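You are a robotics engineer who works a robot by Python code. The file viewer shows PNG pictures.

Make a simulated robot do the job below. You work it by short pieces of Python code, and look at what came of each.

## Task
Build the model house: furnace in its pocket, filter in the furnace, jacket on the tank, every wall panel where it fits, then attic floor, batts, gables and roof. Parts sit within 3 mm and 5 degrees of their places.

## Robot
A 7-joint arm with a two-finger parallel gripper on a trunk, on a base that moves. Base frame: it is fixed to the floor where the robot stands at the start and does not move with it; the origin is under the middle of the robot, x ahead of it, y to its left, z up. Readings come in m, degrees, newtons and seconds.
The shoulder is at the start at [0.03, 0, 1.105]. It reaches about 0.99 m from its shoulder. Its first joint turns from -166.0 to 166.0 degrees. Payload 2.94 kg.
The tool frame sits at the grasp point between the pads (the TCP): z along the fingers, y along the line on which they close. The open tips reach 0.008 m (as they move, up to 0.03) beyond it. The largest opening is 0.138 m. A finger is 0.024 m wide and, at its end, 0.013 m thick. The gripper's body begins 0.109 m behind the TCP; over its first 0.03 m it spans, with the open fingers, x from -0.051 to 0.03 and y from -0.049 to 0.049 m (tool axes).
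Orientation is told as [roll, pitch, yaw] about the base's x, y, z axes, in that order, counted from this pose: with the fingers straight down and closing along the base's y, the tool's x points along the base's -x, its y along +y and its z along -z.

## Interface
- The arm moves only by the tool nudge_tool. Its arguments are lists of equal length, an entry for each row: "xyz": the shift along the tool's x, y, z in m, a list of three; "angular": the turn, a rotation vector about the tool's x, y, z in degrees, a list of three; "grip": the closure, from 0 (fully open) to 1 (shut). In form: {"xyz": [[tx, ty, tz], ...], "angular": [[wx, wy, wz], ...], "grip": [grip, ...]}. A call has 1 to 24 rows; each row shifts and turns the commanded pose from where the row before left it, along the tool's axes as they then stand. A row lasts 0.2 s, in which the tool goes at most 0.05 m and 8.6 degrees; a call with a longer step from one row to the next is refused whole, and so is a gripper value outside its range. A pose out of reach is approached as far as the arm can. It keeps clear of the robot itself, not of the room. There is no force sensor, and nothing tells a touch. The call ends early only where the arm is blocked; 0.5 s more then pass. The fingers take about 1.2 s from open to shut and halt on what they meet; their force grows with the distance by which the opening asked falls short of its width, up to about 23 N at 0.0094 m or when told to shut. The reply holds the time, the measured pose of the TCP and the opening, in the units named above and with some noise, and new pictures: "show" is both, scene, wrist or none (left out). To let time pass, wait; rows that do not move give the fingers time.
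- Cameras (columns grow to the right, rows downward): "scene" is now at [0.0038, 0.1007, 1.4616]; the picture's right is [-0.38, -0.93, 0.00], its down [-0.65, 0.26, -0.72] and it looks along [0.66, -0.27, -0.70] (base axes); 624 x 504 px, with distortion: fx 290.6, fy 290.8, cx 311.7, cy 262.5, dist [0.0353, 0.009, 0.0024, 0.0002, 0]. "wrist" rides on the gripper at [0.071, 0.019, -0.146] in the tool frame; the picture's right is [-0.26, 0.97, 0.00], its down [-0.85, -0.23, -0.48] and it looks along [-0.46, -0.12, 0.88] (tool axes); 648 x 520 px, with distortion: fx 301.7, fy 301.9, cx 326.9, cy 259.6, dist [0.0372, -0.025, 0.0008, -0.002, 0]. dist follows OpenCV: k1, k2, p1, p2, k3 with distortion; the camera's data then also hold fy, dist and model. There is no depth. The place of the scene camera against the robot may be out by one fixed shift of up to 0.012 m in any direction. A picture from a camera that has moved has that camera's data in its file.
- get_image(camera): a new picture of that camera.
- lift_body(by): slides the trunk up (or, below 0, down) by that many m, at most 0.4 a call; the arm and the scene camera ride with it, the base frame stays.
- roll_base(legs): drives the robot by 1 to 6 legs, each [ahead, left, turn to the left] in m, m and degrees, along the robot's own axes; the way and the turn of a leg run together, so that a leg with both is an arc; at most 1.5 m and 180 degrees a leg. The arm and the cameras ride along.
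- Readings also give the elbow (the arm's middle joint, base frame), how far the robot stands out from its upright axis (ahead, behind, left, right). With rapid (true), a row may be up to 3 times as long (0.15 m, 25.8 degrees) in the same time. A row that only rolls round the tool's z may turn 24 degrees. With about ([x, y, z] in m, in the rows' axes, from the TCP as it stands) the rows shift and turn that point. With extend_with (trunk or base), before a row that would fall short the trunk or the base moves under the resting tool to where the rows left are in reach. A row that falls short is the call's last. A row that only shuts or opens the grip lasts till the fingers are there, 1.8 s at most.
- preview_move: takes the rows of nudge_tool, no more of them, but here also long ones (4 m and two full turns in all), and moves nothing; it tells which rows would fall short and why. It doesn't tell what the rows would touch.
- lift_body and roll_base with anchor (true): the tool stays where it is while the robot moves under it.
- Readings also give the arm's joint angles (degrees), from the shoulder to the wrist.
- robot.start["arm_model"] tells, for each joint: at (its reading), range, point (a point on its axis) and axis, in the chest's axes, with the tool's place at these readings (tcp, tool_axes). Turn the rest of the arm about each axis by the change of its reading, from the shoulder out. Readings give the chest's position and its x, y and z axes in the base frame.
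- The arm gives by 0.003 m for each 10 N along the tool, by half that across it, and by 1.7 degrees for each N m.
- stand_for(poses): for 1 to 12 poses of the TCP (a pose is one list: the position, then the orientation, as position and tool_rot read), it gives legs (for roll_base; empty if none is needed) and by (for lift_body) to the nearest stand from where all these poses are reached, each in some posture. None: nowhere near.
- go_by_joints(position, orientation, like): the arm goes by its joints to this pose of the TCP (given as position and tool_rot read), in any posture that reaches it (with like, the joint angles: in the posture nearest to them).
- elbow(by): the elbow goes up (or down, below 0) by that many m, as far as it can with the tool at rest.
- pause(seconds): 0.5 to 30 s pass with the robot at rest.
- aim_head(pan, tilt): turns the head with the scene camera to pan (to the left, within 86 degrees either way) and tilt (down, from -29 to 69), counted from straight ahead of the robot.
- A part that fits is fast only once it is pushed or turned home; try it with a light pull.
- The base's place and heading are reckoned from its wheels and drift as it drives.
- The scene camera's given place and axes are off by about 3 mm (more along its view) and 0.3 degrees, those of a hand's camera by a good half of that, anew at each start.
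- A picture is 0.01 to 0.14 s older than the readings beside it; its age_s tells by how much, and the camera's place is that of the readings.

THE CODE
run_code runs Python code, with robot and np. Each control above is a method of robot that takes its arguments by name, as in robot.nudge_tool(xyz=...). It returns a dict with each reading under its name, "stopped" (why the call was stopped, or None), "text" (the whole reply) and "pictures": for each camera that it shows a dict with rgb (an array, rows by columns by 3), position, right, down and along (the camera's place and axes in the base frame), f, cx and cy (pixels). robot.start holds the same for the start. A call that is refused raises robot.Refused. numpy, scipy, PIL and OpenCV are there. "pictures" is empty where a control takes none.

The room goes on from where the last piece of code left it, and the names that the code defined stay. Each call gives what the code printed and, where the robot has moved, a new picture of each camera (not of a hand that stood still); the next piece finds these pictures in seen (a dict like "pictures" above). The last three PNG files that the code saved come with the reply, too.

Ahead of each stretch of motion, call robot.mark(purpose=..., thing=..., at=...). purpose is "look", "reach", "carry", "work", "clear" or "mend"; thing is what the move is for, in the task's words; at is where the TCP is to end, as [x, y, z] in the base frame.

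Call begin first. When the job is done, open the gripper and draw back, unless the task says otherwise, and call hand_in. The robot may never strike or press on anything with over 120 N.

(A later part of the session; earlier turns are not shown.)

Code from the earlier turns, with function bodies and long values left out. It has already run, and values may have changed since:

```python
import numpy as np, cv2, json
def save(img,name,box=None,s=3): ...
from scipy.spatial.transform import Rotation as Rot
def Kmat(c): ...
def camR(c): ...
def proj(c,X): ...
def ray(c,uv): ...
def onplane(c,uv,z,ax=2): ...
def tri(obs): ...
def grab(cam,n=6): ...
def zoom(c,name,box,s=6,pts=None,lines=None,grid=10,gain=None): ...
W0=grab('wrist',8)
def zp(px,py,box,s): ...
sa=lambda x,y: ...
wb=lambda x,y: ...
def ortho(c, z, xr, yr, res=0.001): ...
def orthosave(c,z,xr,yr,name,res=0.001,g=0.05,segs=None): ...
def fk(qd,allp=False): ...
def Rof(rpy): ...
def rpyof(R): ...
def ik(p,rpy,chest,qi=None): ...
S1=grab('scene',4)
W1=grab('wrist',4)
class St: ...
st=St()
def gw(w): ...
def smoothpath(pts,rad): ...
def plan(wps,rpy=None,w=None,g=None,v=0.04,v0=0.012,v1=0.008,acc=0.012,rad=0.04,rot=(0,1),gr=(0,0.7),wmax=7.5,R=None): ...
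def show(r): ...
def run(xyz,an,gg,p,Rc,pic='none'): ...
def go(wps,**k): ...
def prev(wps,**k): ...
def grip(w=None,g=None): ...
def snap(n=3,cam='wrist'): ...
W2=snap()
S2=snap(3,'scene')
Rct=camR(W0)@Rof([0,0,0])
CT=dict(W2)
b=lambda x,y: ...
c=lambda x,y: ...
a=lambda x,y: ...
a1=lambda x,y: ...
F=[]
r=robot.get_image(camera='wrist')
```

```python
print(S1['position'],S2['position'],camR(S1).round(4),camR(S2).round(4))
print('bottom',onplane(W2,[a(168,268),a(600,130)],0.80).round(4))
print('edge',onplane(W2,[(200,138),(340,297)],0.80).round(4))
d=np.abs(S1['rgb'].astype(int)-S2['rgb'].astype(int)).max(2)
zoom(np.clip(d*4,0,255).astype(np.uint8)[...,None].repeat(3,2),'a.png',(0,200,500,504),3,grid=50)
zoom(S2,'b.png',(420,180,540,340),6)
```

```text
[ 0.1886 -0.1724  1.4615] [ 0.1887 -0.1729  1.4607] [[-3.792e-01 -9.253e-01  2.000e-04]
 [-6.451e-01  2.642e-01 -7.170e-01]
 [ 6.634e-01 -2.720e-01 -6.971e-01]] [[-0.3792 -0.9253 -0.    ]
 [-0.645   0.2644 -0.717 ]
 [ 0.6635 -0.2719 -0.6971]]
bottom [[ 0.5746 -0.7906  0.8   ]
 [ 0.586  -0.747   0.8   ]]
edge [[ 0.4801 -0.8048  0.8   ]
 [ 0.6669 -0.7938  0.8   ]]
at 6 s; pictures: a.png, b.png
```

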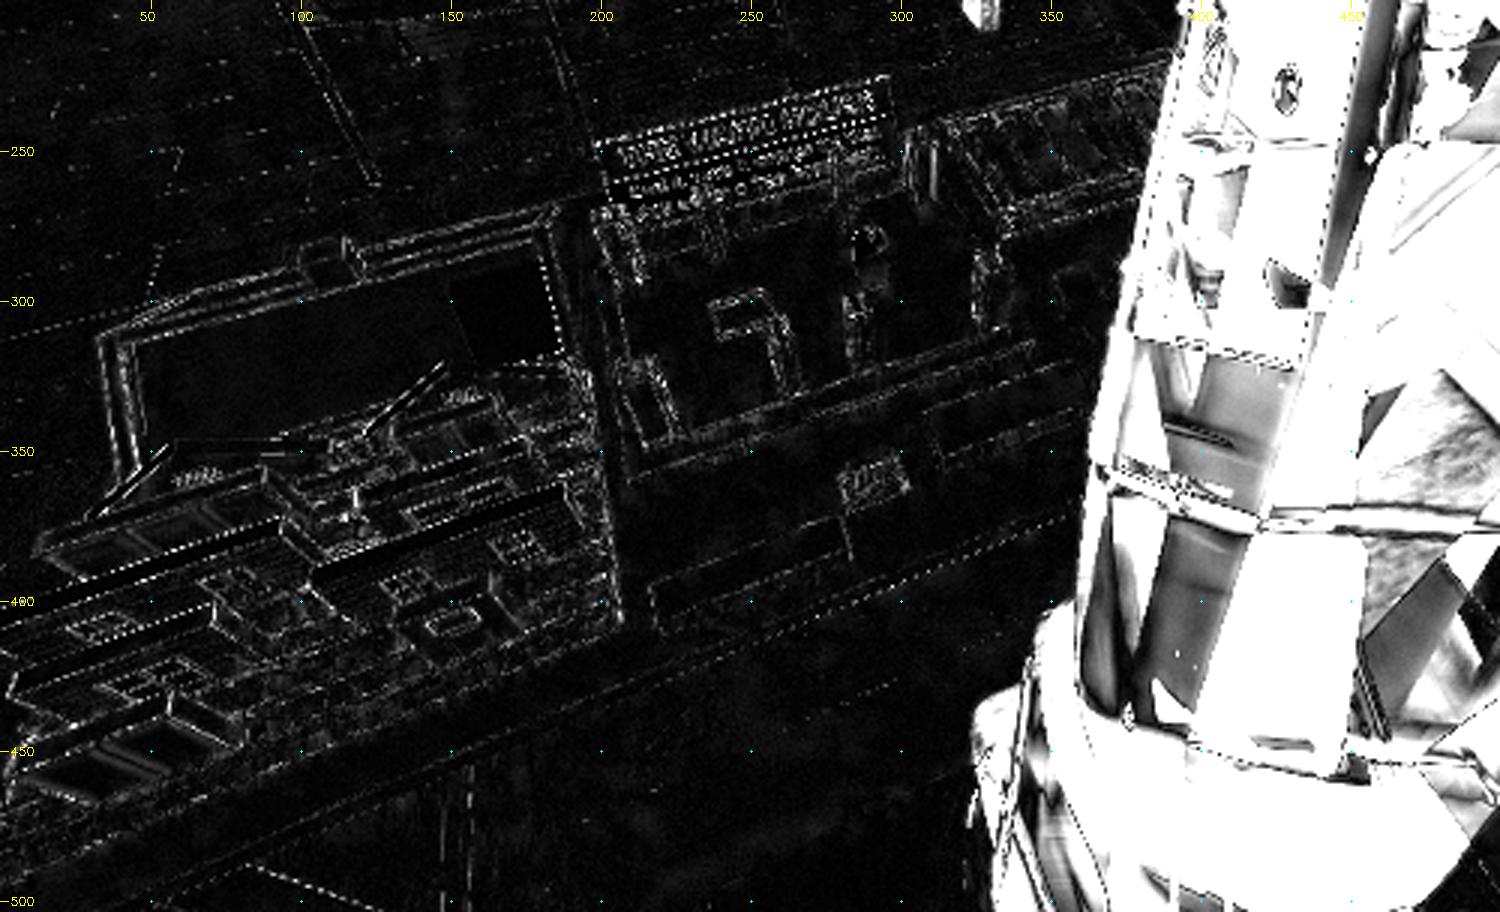

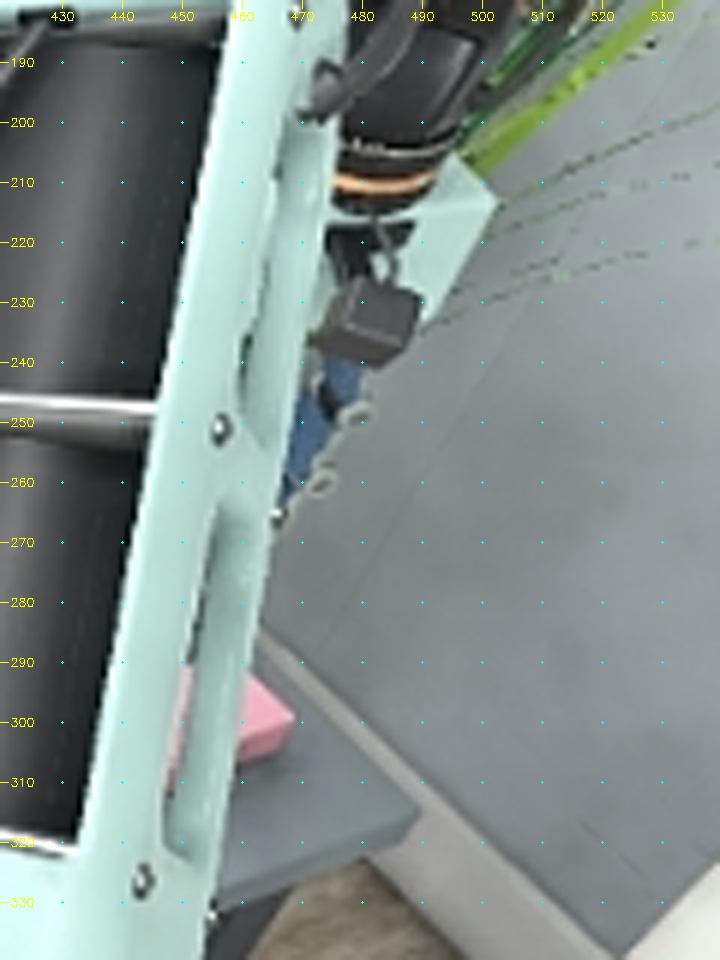

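```python
CTP=np.array([0.071,0.0193,-0.146])
EX={'t':np.array([0.002,-0.0028,0.0]),'r':np.zeros(3)}
def toolpose(c):
    c=c.get('raw',c); R=camR(c).T@Rct; return c['position']-R@CTP,R
def corr(c,ex=None):
    ex=ex or EX; raw=c.get('raw',c); p,R=toolpose(raw); d=dict(raw); d['raw']=raw
    d['position']=p+R@(CTP+ex['t']); M=(R@Rot.from_rotvec(ex['r']).as_matrix()@Rct.T).T
    d['right'],d['down'],d['along']=M; return d
def tcam(c,ex=None):
    ex=ex or EX; d=dict(c.get('raw',c)); d['position']=CTP+ex['t']; d['right'],d['down'],d['along']=(Rot.from_rotvec(ex['r']).as_matrix()@Rct.T).T; return d
def sync(c):
    p,R=toolpose(c); print('actual-cmd mm',((p-st.p)*1000).round(1),'deg',np.degrees(Rot.from_matrix(R@st.R.T).as_rotvec()).round(2)); st.p=p; st.R=R
c2=corr(W2)
F=onplane(c2,[a(106,486),a(608,322),a(730,645),a(248,795)],0.848); ce=F.mean(0); d=(F[1]-F[0]+F[2]-F[3]); yaw=-np.degrees(np.arctan2(d[0],d[1])); print(ce,yaw)
sync(W2)
robot.mark(purpose="reach",thing="furnace",at=[ce[0],ce[1],0.852])
go([[ce[0],ce[1],0.892],[ce[0],ce[1],0.852]],rpy=[0,0,yaw],w=0.066,rad=0.012,v=0.018,rot=(0,0.5),gr=(0,0.4))
W3=snap(2)
zoom(W3,'a.png',(200,160,480,400),5)
print(toolpose(W3)[0],rpyof(toolpose(W3)[1]))
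```

```text
[ 0.59325298 -0.77479333  0.848     ] -13.40651340573209
actual-cmd mm [-0.5 -1.4  1.4] deg [-0.12  0.16 -0.24]
rows 6
t 7.8 pos [0.5945, -0.7727, 0.8494] rot [0.3, -0.2, -13.4] w 0.0657 stop None | cmd [ 0.5933 -0.7748  0.852 ] [  0.     0.   -13.41] q [38.9, 57.5, -25.9, 68.3, 25.7, 59.6, -53.8] chest [0.1838, -0.2733, 1.1039]
[ 0.59332456 -0.77285718  0.84895986] [  0.17452144  -0.25542941 -13.40917756]
at 8 s; pictures: scene, wrist, a.png
```

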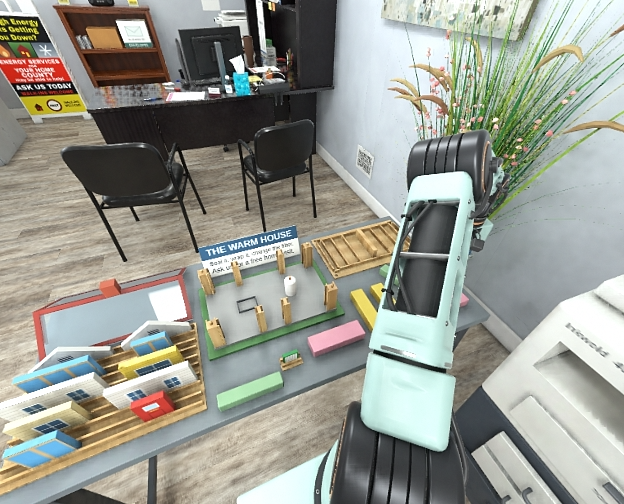

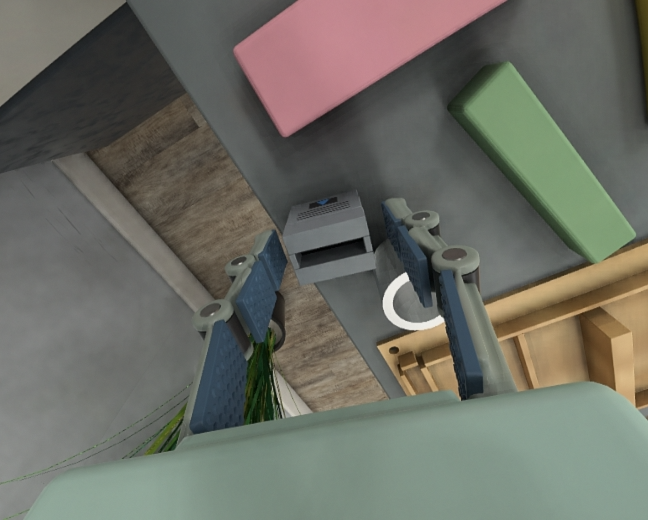

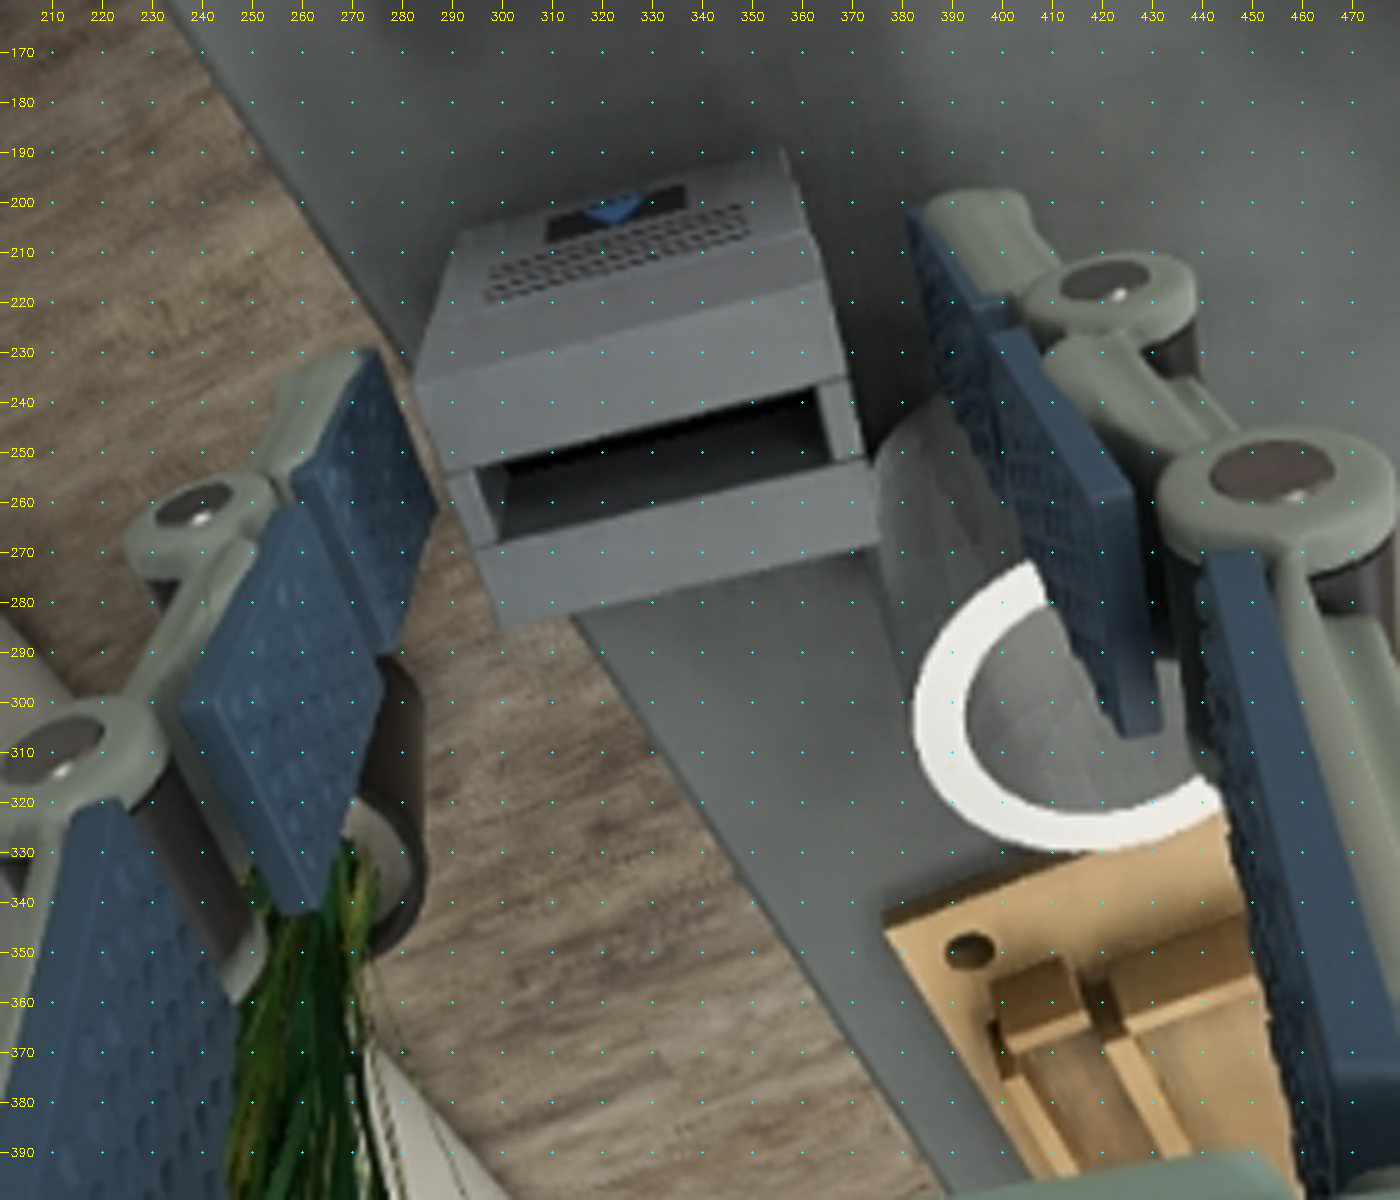

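```python
# return to an unsynced record of the commanded pose, with the mean bias removed
st.p=st.p-np.array([-0.0005,-0.0014,0.0014])+np.array([-0.0005,-0.0002,-0.0002]); st.R=Rot.from_rotvec(-np.radians([-0.12,0.16,-0.12])).as_matrix()@st.R
ERR=[]
def err(c):
    p,R=toolpose(c); e=(p-c['cmd'][0])*1000; er=np.degrees(Rot.from_matrix(R@c['cmd'][1].T).as_rotvec()); ERR.append((c['cmd'][0],e,er)); print('tool',p.round(4),rpyof(R).round(2),'err mm',e.round(1),'deg',er.round(2)); return e/1000
grip(w=0.03)
W4=snap(3); err(W4)
zoom(W4,'a.png',(240,170,440,350),7)
```

```text
t 8.6 pos [0.5929, -0.7733, 0.8507] rot [0.3, -0.2, -13.4] w 0.045 stop None | cmd [ 0.5933 -0.7736  0.8504] [  0.15  -0.13 -13.29] q [38.9, 57.4, -25.9, 68.3, 25.6, 59.7, -53.8] chest [0.1837, -0.2733, 1.1039]
tool [ 0.5932 -0.7728  0.8512] [  0.22  -0.28 -13.49] err mm [-0.1  0.8  0.8] deg [ 0.02 -0.17 -0.21]
at 9 s; pictures: scene, wrist, a.png
```

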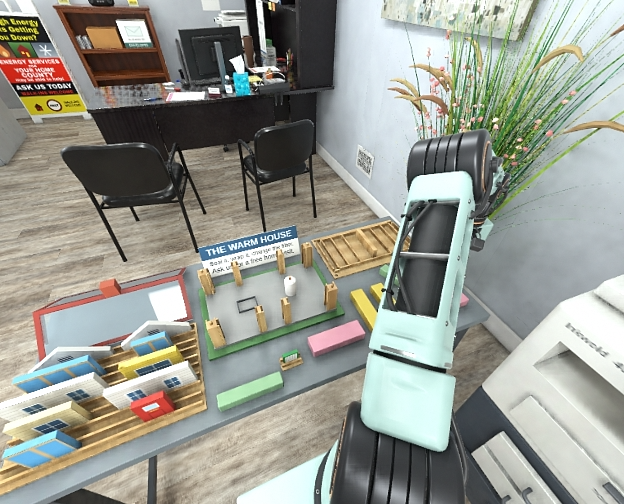

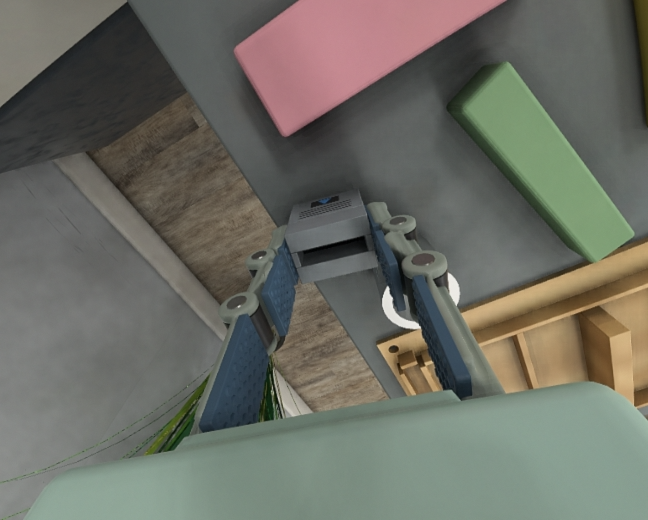

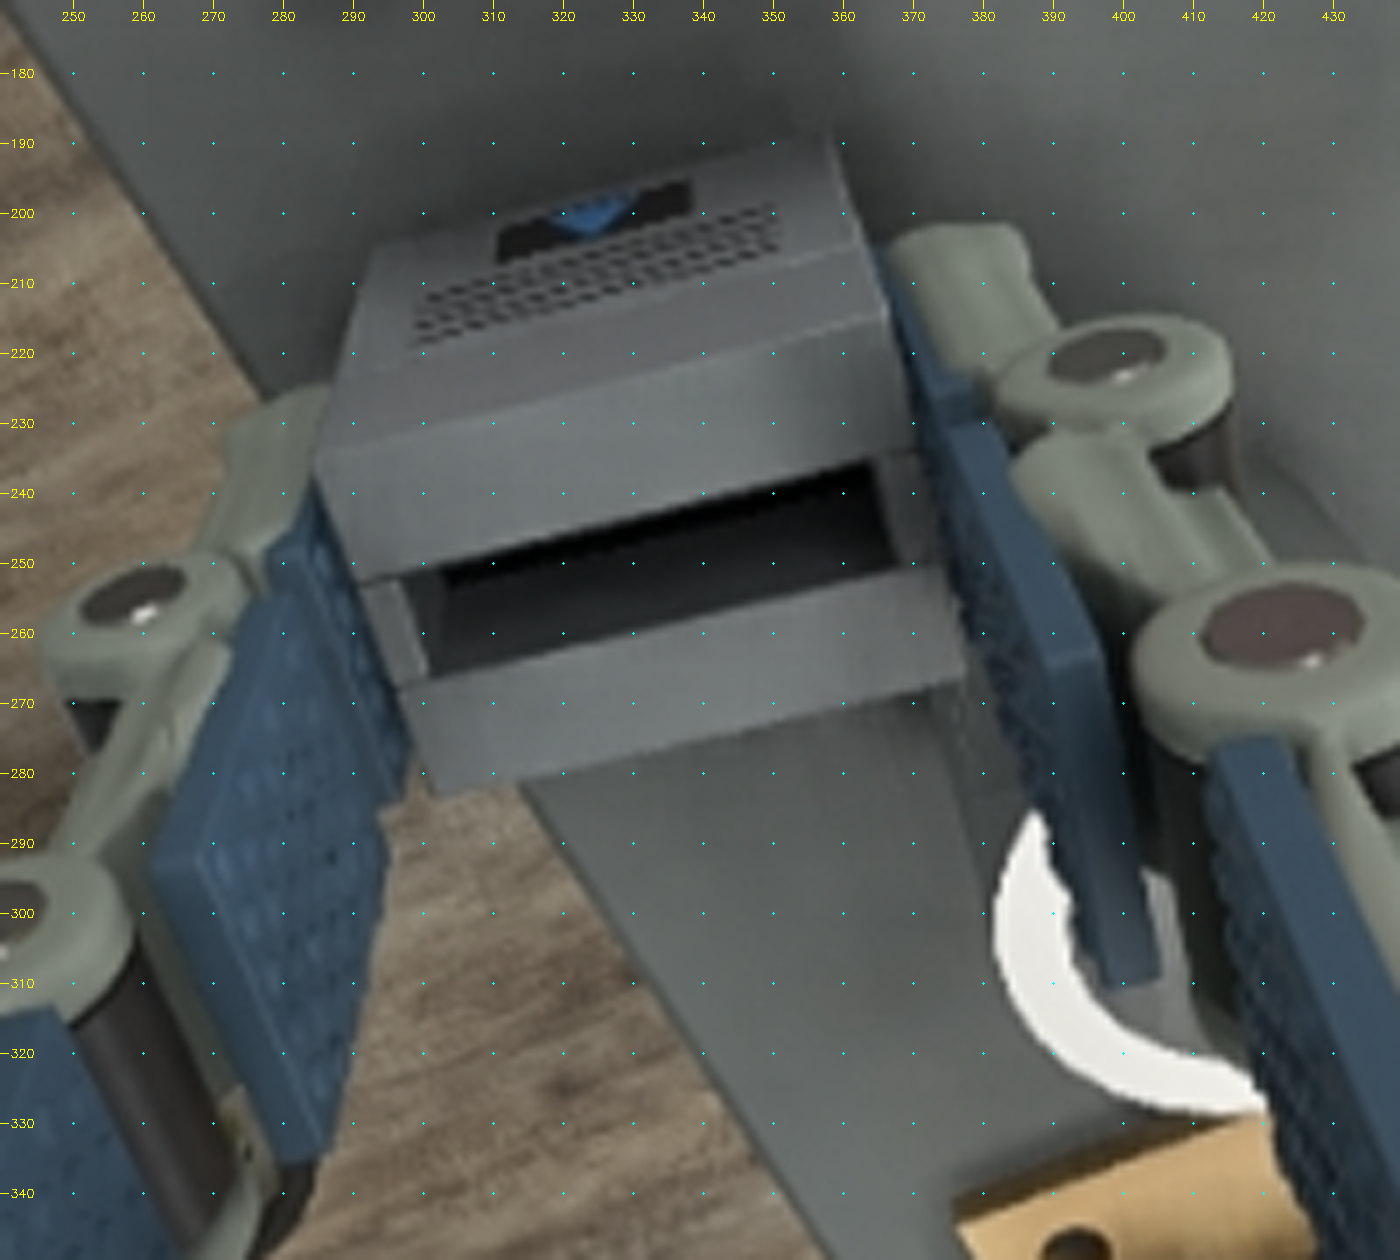

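```python
def go(wps,hold=2,**k):
    xyz,an,gg,p,Rc=plan(wps,**k)
    xyz+= [[0,0,0]]*hold; an+=[[0,0,0]]*hold; gg+=[gg[-1]]*hold
    print('rows',len(xyz)); return run(xyz,an,gg,p,Rc)
robot.mark(purpose="carry",thing="furnace",at=[0.7055,-0.2,0.866])
go([[0.5933,-0.7736,0.99],[0.7055,-0.2,0.99],[0.7055,-0.2,0.96]],rpy=[0,0,0],rad=[0.09,0.03],v=0.045,v0=0.008,v1=0.006,rot=(0.15,0.9))
W5=snap(4); err(W5); S5=snap(2,'scene')
zoom(W5,'a.png',(0,0,648,420),2.4,grid=50)
```

```text
rows 22
t 13.2 pos [0.7039, -0.1986, 0.9586] rot [0.0, -0.1, -0.2] w 0.045 stop None | cmd [ 0.7055 -0.2     0.96  ] [ 0.  0. -0.] q [-23.6, 27.9, -19.4, 99.4, 11.1, 54.4, 0.0] chest [0.1838, -0.2732, 1.1044]
tool [ 0.7051 -0.2006  0.9593] [ 0.02 -0.14 -0.19] err mm [-0.4 -0.6 -0.7] deg [ 0.02 -0.14 -0.19]
at 13 s; pictures: scene, wrist, a.png
```

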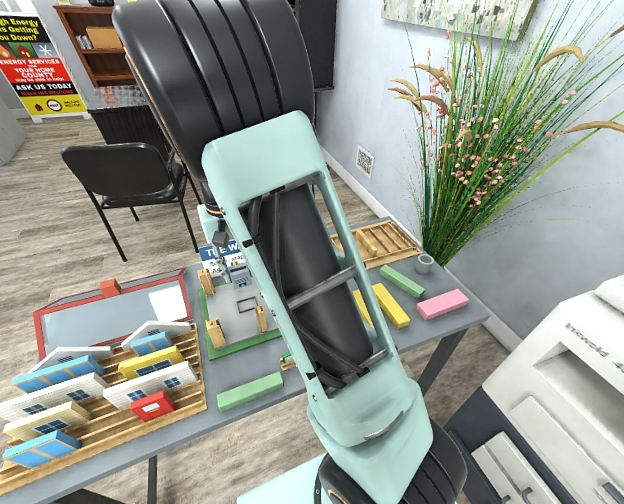

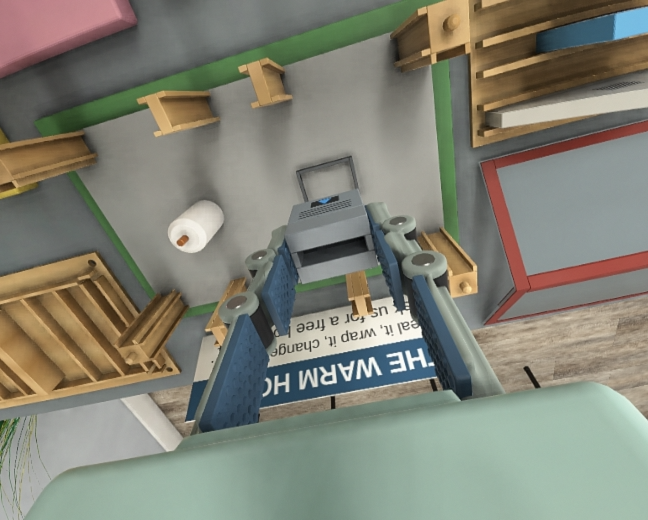

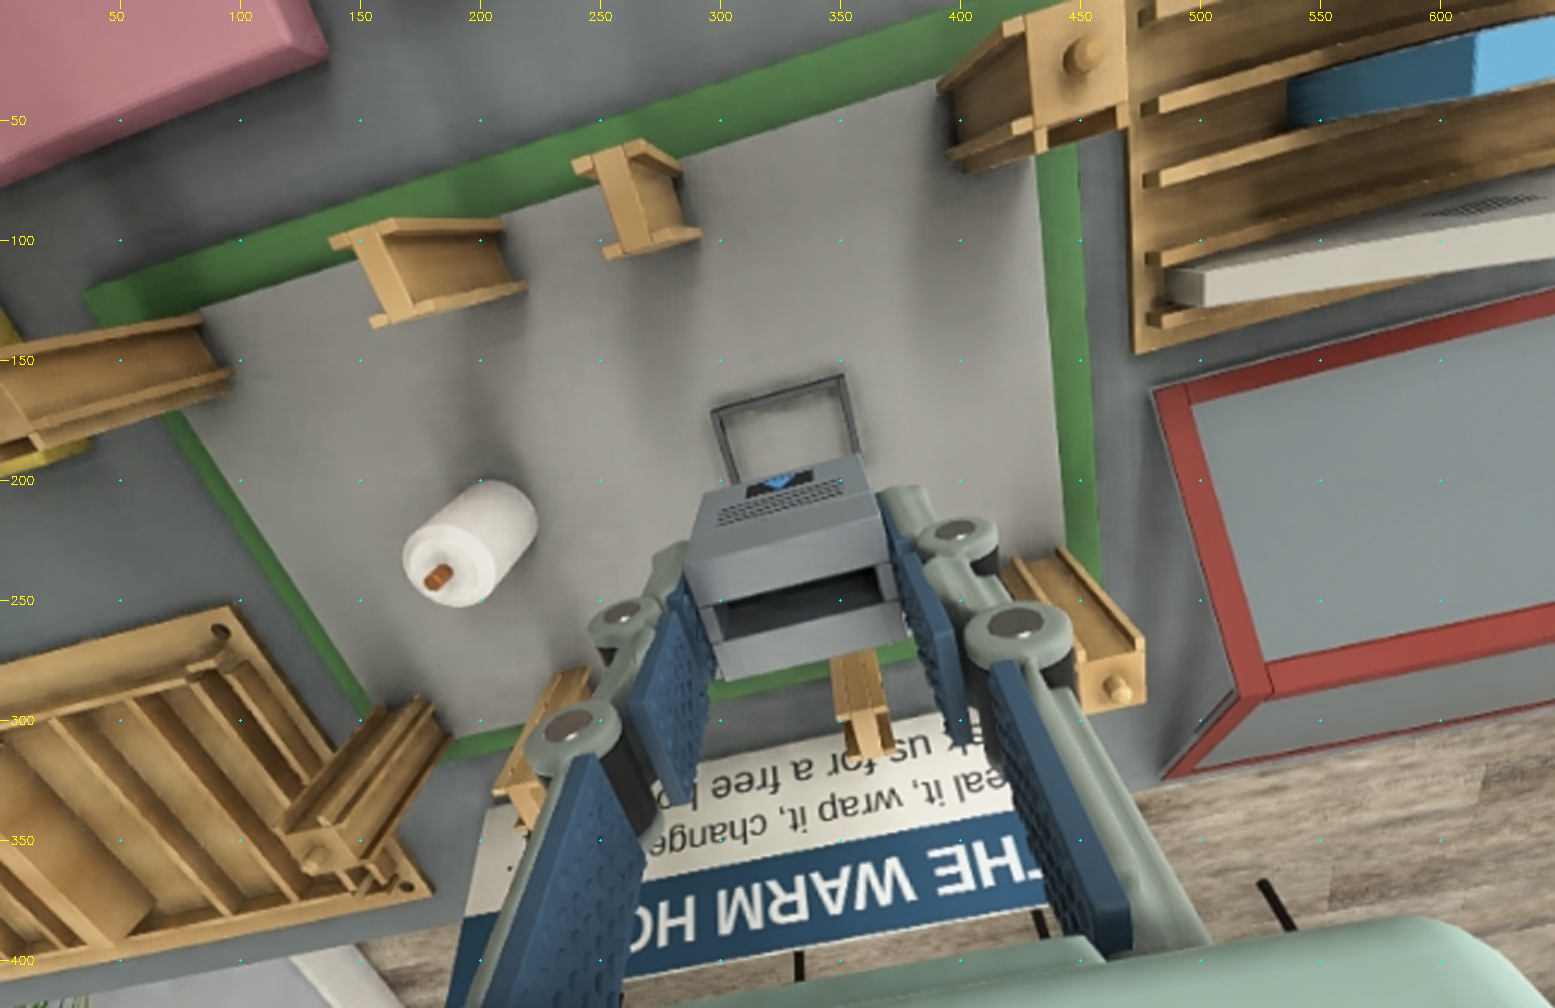

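```python
zoom(W5,'a.png',(125,45,305,150),8)
zoom(W5,'b.png',(375,0,500,90),10)
zoom(W5,'c.png',(275,145,390,290),9)
```

```text
at 13 s; pictures: a.png, b.png, c.png
```

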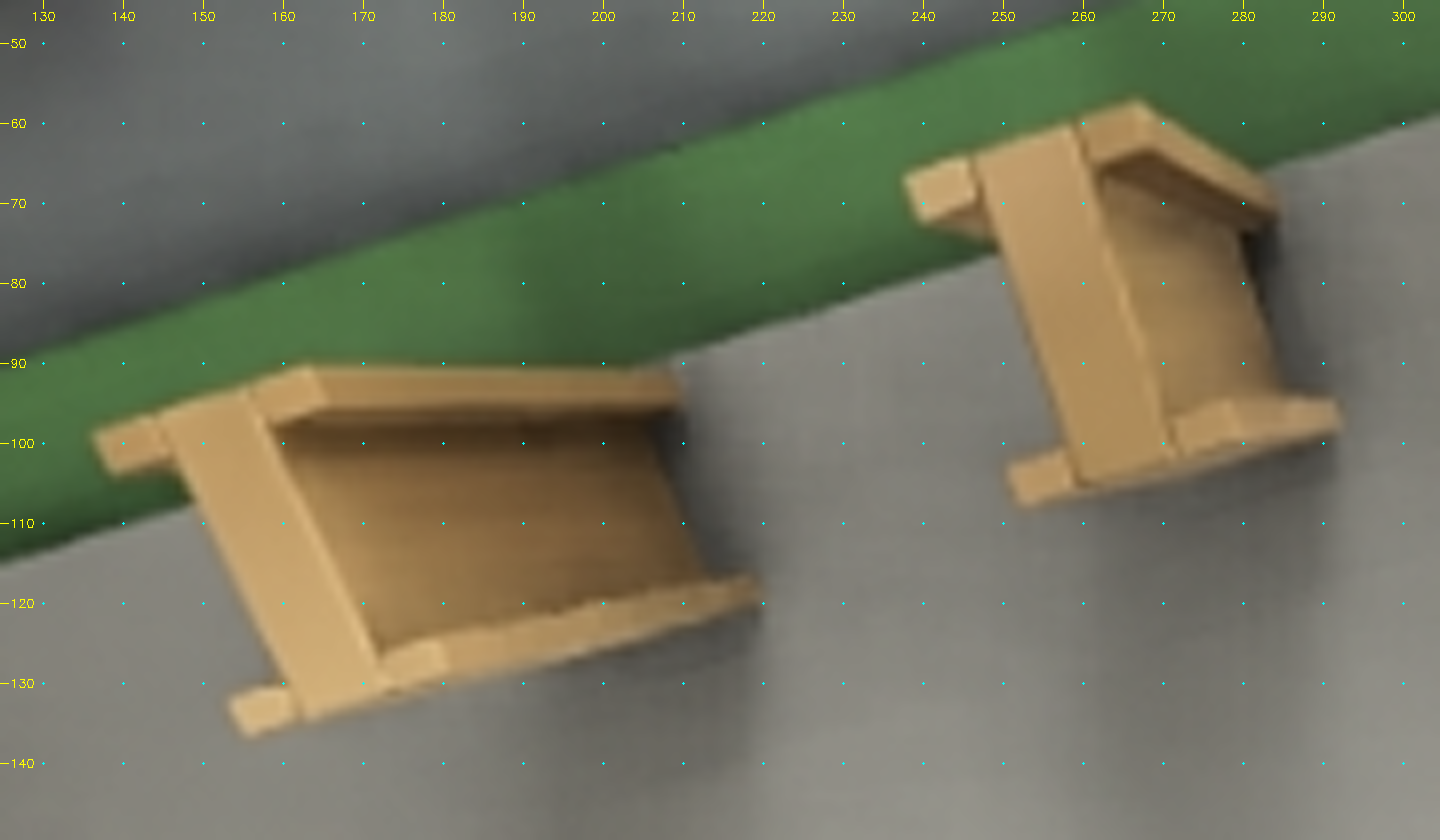

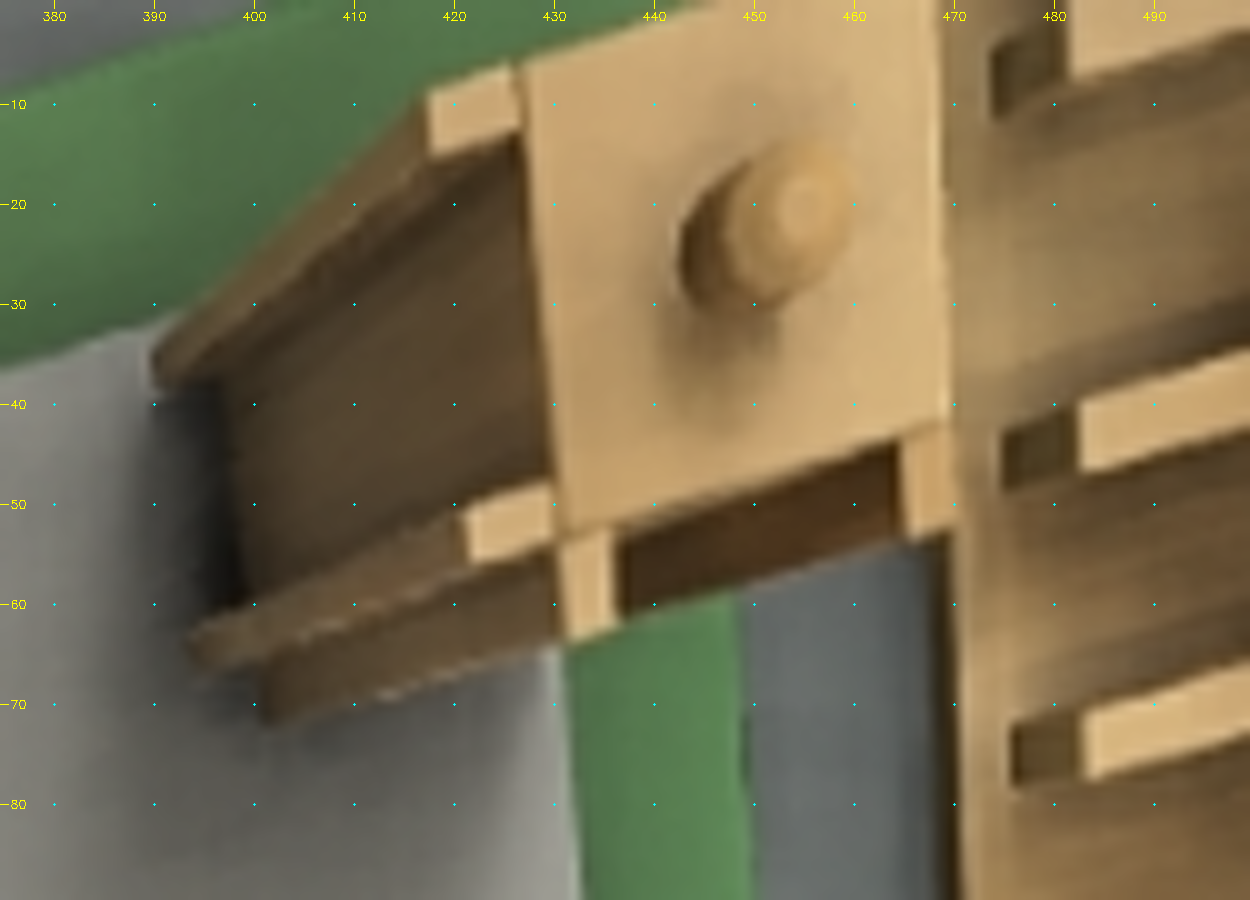

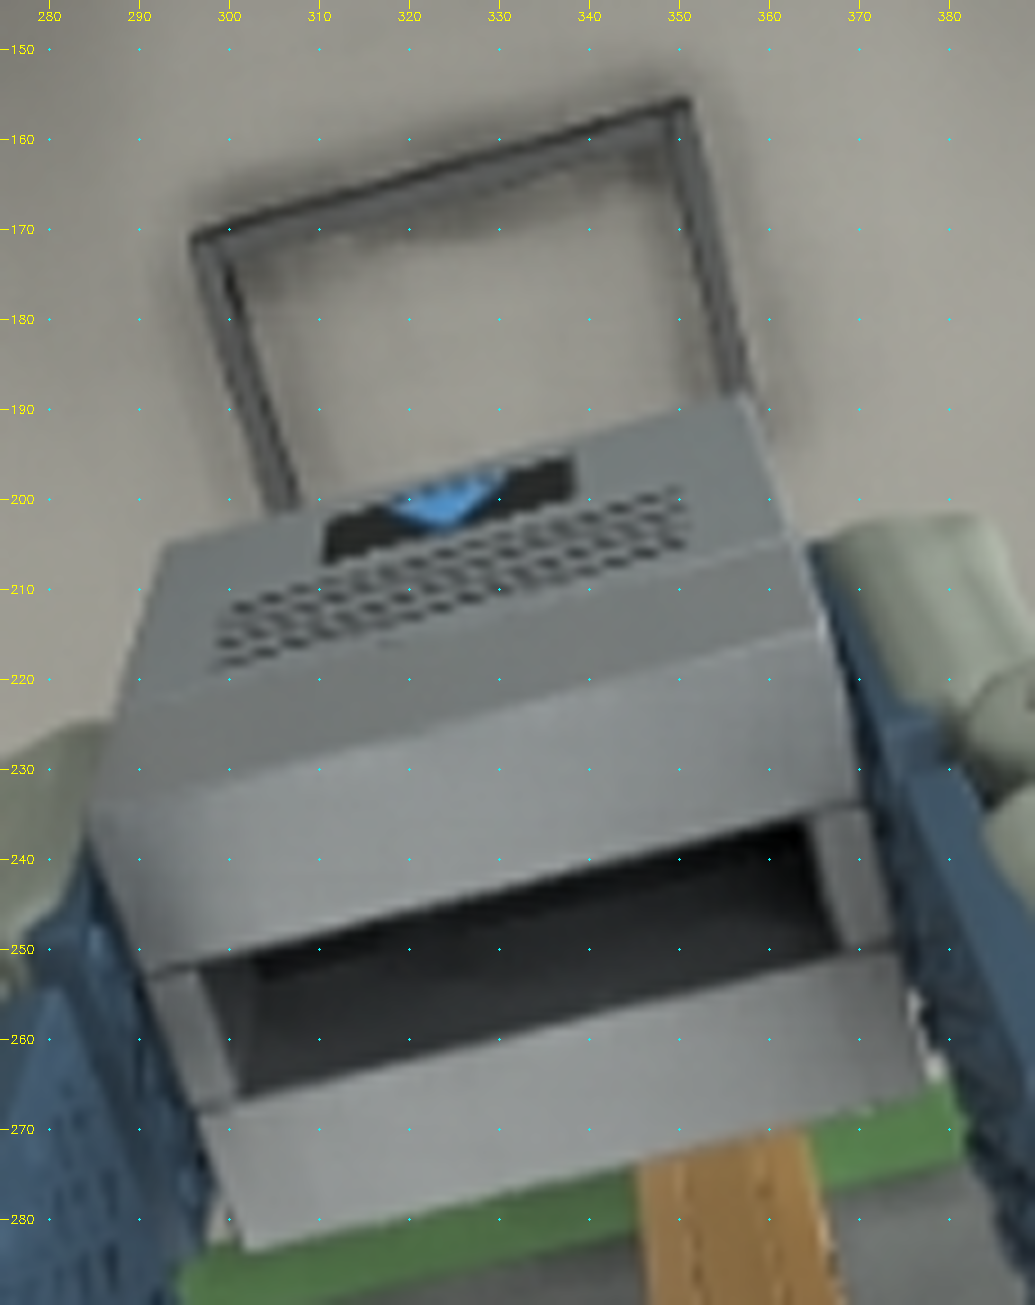

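```python
c5=corr(W5); c1=corr(W1)
a=lambda x,y:zp(x,y,(125,45),8); b=lambda x,y:zp(x,y,(375,0),10); c=lambda x,y:zp(x,y,(275,145),9); cc=lambda x,y:zp(x,y,(330,40),5)
print(tri([(c5,a(1078,305)),(c1,cc(832,522))]),tri([(c5,a(272,553)),(c1,cc(583,591))]))
print('H1',onplane(c5,[a(903,176),a(975,154),a(1075,121),a(1142,98),a(922,223),a(1005,462),a(1022,510),a(1243,442)],0.895).round(4))
print('H2',onplane(c5,[a(91,434),a(312,364),a(228,700),a(248,738)],0.895).round(4))
print('FL',onplane(c5,[b(425,92),b(520,62),b(432,156),b(463,510),b(470,567),b(565,640),b(618,628),b(907,542),b(955,528),b(950,420)],0.895).round(4))
print('foot',tri([(c5,b(148,348)),(c1,cc(1026,370))]),tri([(c5,a(765,600)),(c1,cc(518,600))]))
print('pocket',onplane(c5,[c(190,240),c(692,100),c(222,262),c(664,142)],0.818).round(4))
z2=lambda x,y:zp(x,y,(0,0),2.4)
print('slab',onplane(c5,[z2(1035,160),z2(1063,530),z2(350,675),z2(230,305),z2(900,90),z2(500,732)],0.814).round(4))
print('green',onplane(c5,[z2(82,292),z2(1078,160),z2(1100,570),z2(900,10),z2(480,755)],0.806).round(4))
print('tank',tri([(c5,z2(435,580)),(c1,cc(452,897))]),onplane(c5,[z2(502,516)],0.814),onplane(c5,[z2(450,562),z2(403,560),z2(495,565)],0.866))
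print('pins',tri([(c5,z2(1120,692)),(c1,cc(1212,1018))]),tri([(c5,z2(312,862)),(c1,cc(238,1220))]),tri([(c5,b(805,200)),(c1,cc(1282,414))]))
print('H4',onplane(c5,z2(867,735),0.895))
```

```text
(array([ 0.61607753, -0.2203213 ,  0.89896004]), [[-0.0, 0.3], [0.1, -0.1]]) (array([ 0.61585213, -0.28535934,  0.89936288]), [[0.1, 1.1], [0.1, -0.5]])
H1 [[ 0.6048 -0.2302  0.895 ]
 [ 0.6049 -0.2246  0.895 ]
 [ 0.6049 -0.2169  0.895 ]
 [ 0.6049 -0.2117  0.895 ]
 [ 0.6079 -0.23    0.895 ]
 [ 0.6238 -0.2302  0.895 ]
 [ 0.6272 -0.2302  0.895 ]
 [ 0.6273 -0.2122  0.895 ]]
H2 [[ 0.6041 -0.2961  0.895 ]
 [ 0.6043 -0.2777  0.895 ]
 [ 0.6235 -0.2961  0.895 ]
 [ 0.6264 -0.2961  0.895 ]]
FL [[ 0.6059 -0.1257  0.895 ]
 [ 0.606  -0.1206  0.895 ]
 [ 0.6088 -0.1257  0.895 ]
 [ 0.6253 -0.1261  0.895 ]
 [ 0.6281 -0.126   0.895 ]
 [ 0.6331 -0.1211  0.895 ]
 [ 0.6333 -0.1181  0.895 ]
 [ 0.6336 -0.1017  0.895 ]
 [ 0.6336 -0.099   0.895 ]
 [ 0.6284 -0.099   0.895 ]]
foot (array([ 0.60710964, -0.12824008,  0.82337341]), [[-0.3, 0.7], [0.2, -0.3]]) (array([ 0.63067421, -0.2786076 ,  0.8196229 ]), [[-0.2, 6.0], [0.9, -3.1]])
pocket [[ 0.6844 -0.2283  0.818 ]
 [ 0.6847 -0.175   0.818 ]
 [ 0.6874 -0.2258  0.818 ]
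 [ 0.6879 -0.1787  0.818 ]]
slab [[ 0.6355 -0.0972  0.814 ]
 [ 0.7722 -0.0995  0.814 ]
 [ 0.7566 -0.4298  0.814 ]
 [ 0.6034 -0.3852  0.814 ]
 [ 0.6047 -0.1374  0.814 ]
 [ 0.8058 -0.3776  0.814 ]]
green [[ 0.5837 -0.4412  0.806 ]
 [ 0.6396 -0.0804  0.806 ]
 [ 0.7999 -0.0828  0.806 ]
 [ 0.5835 -0.1321  0.806 ]
 [ 0.8212 -0.3992  0.806 ]]
tank (array([ 0.7027976 , -0.32613963,  0.88086506]), [[0.2, 1.2], [-0.0, -0.6]]) [[ 0.70320129 -0.32679806  0.814     ]] [[ 0.70141055 -0.32663241  0.866     ]
 [ 0.69636928 -0.3421251   0.866     ]
 [ 0.70665438 -0.31188891  0.866     ]]
pins (array([ 0.79248317, -0.11232267,  0.90482349]), [[0.8, 1.4], [-0.5, -0.7]]) (array([ 0.78999091, -0.41374052,  0.90255608]), [[0.1, 0.3], [-0.1, -0.2]]) (array([ 0.61752632, -0.11010587,  0.90334512]), [[-1.5, 2.3], [0.9, -0.8]])
H4 [ 0.79382983 -0.19780549  0.895     ]
at 13 s; pictures: none, as the robot has not moved
```

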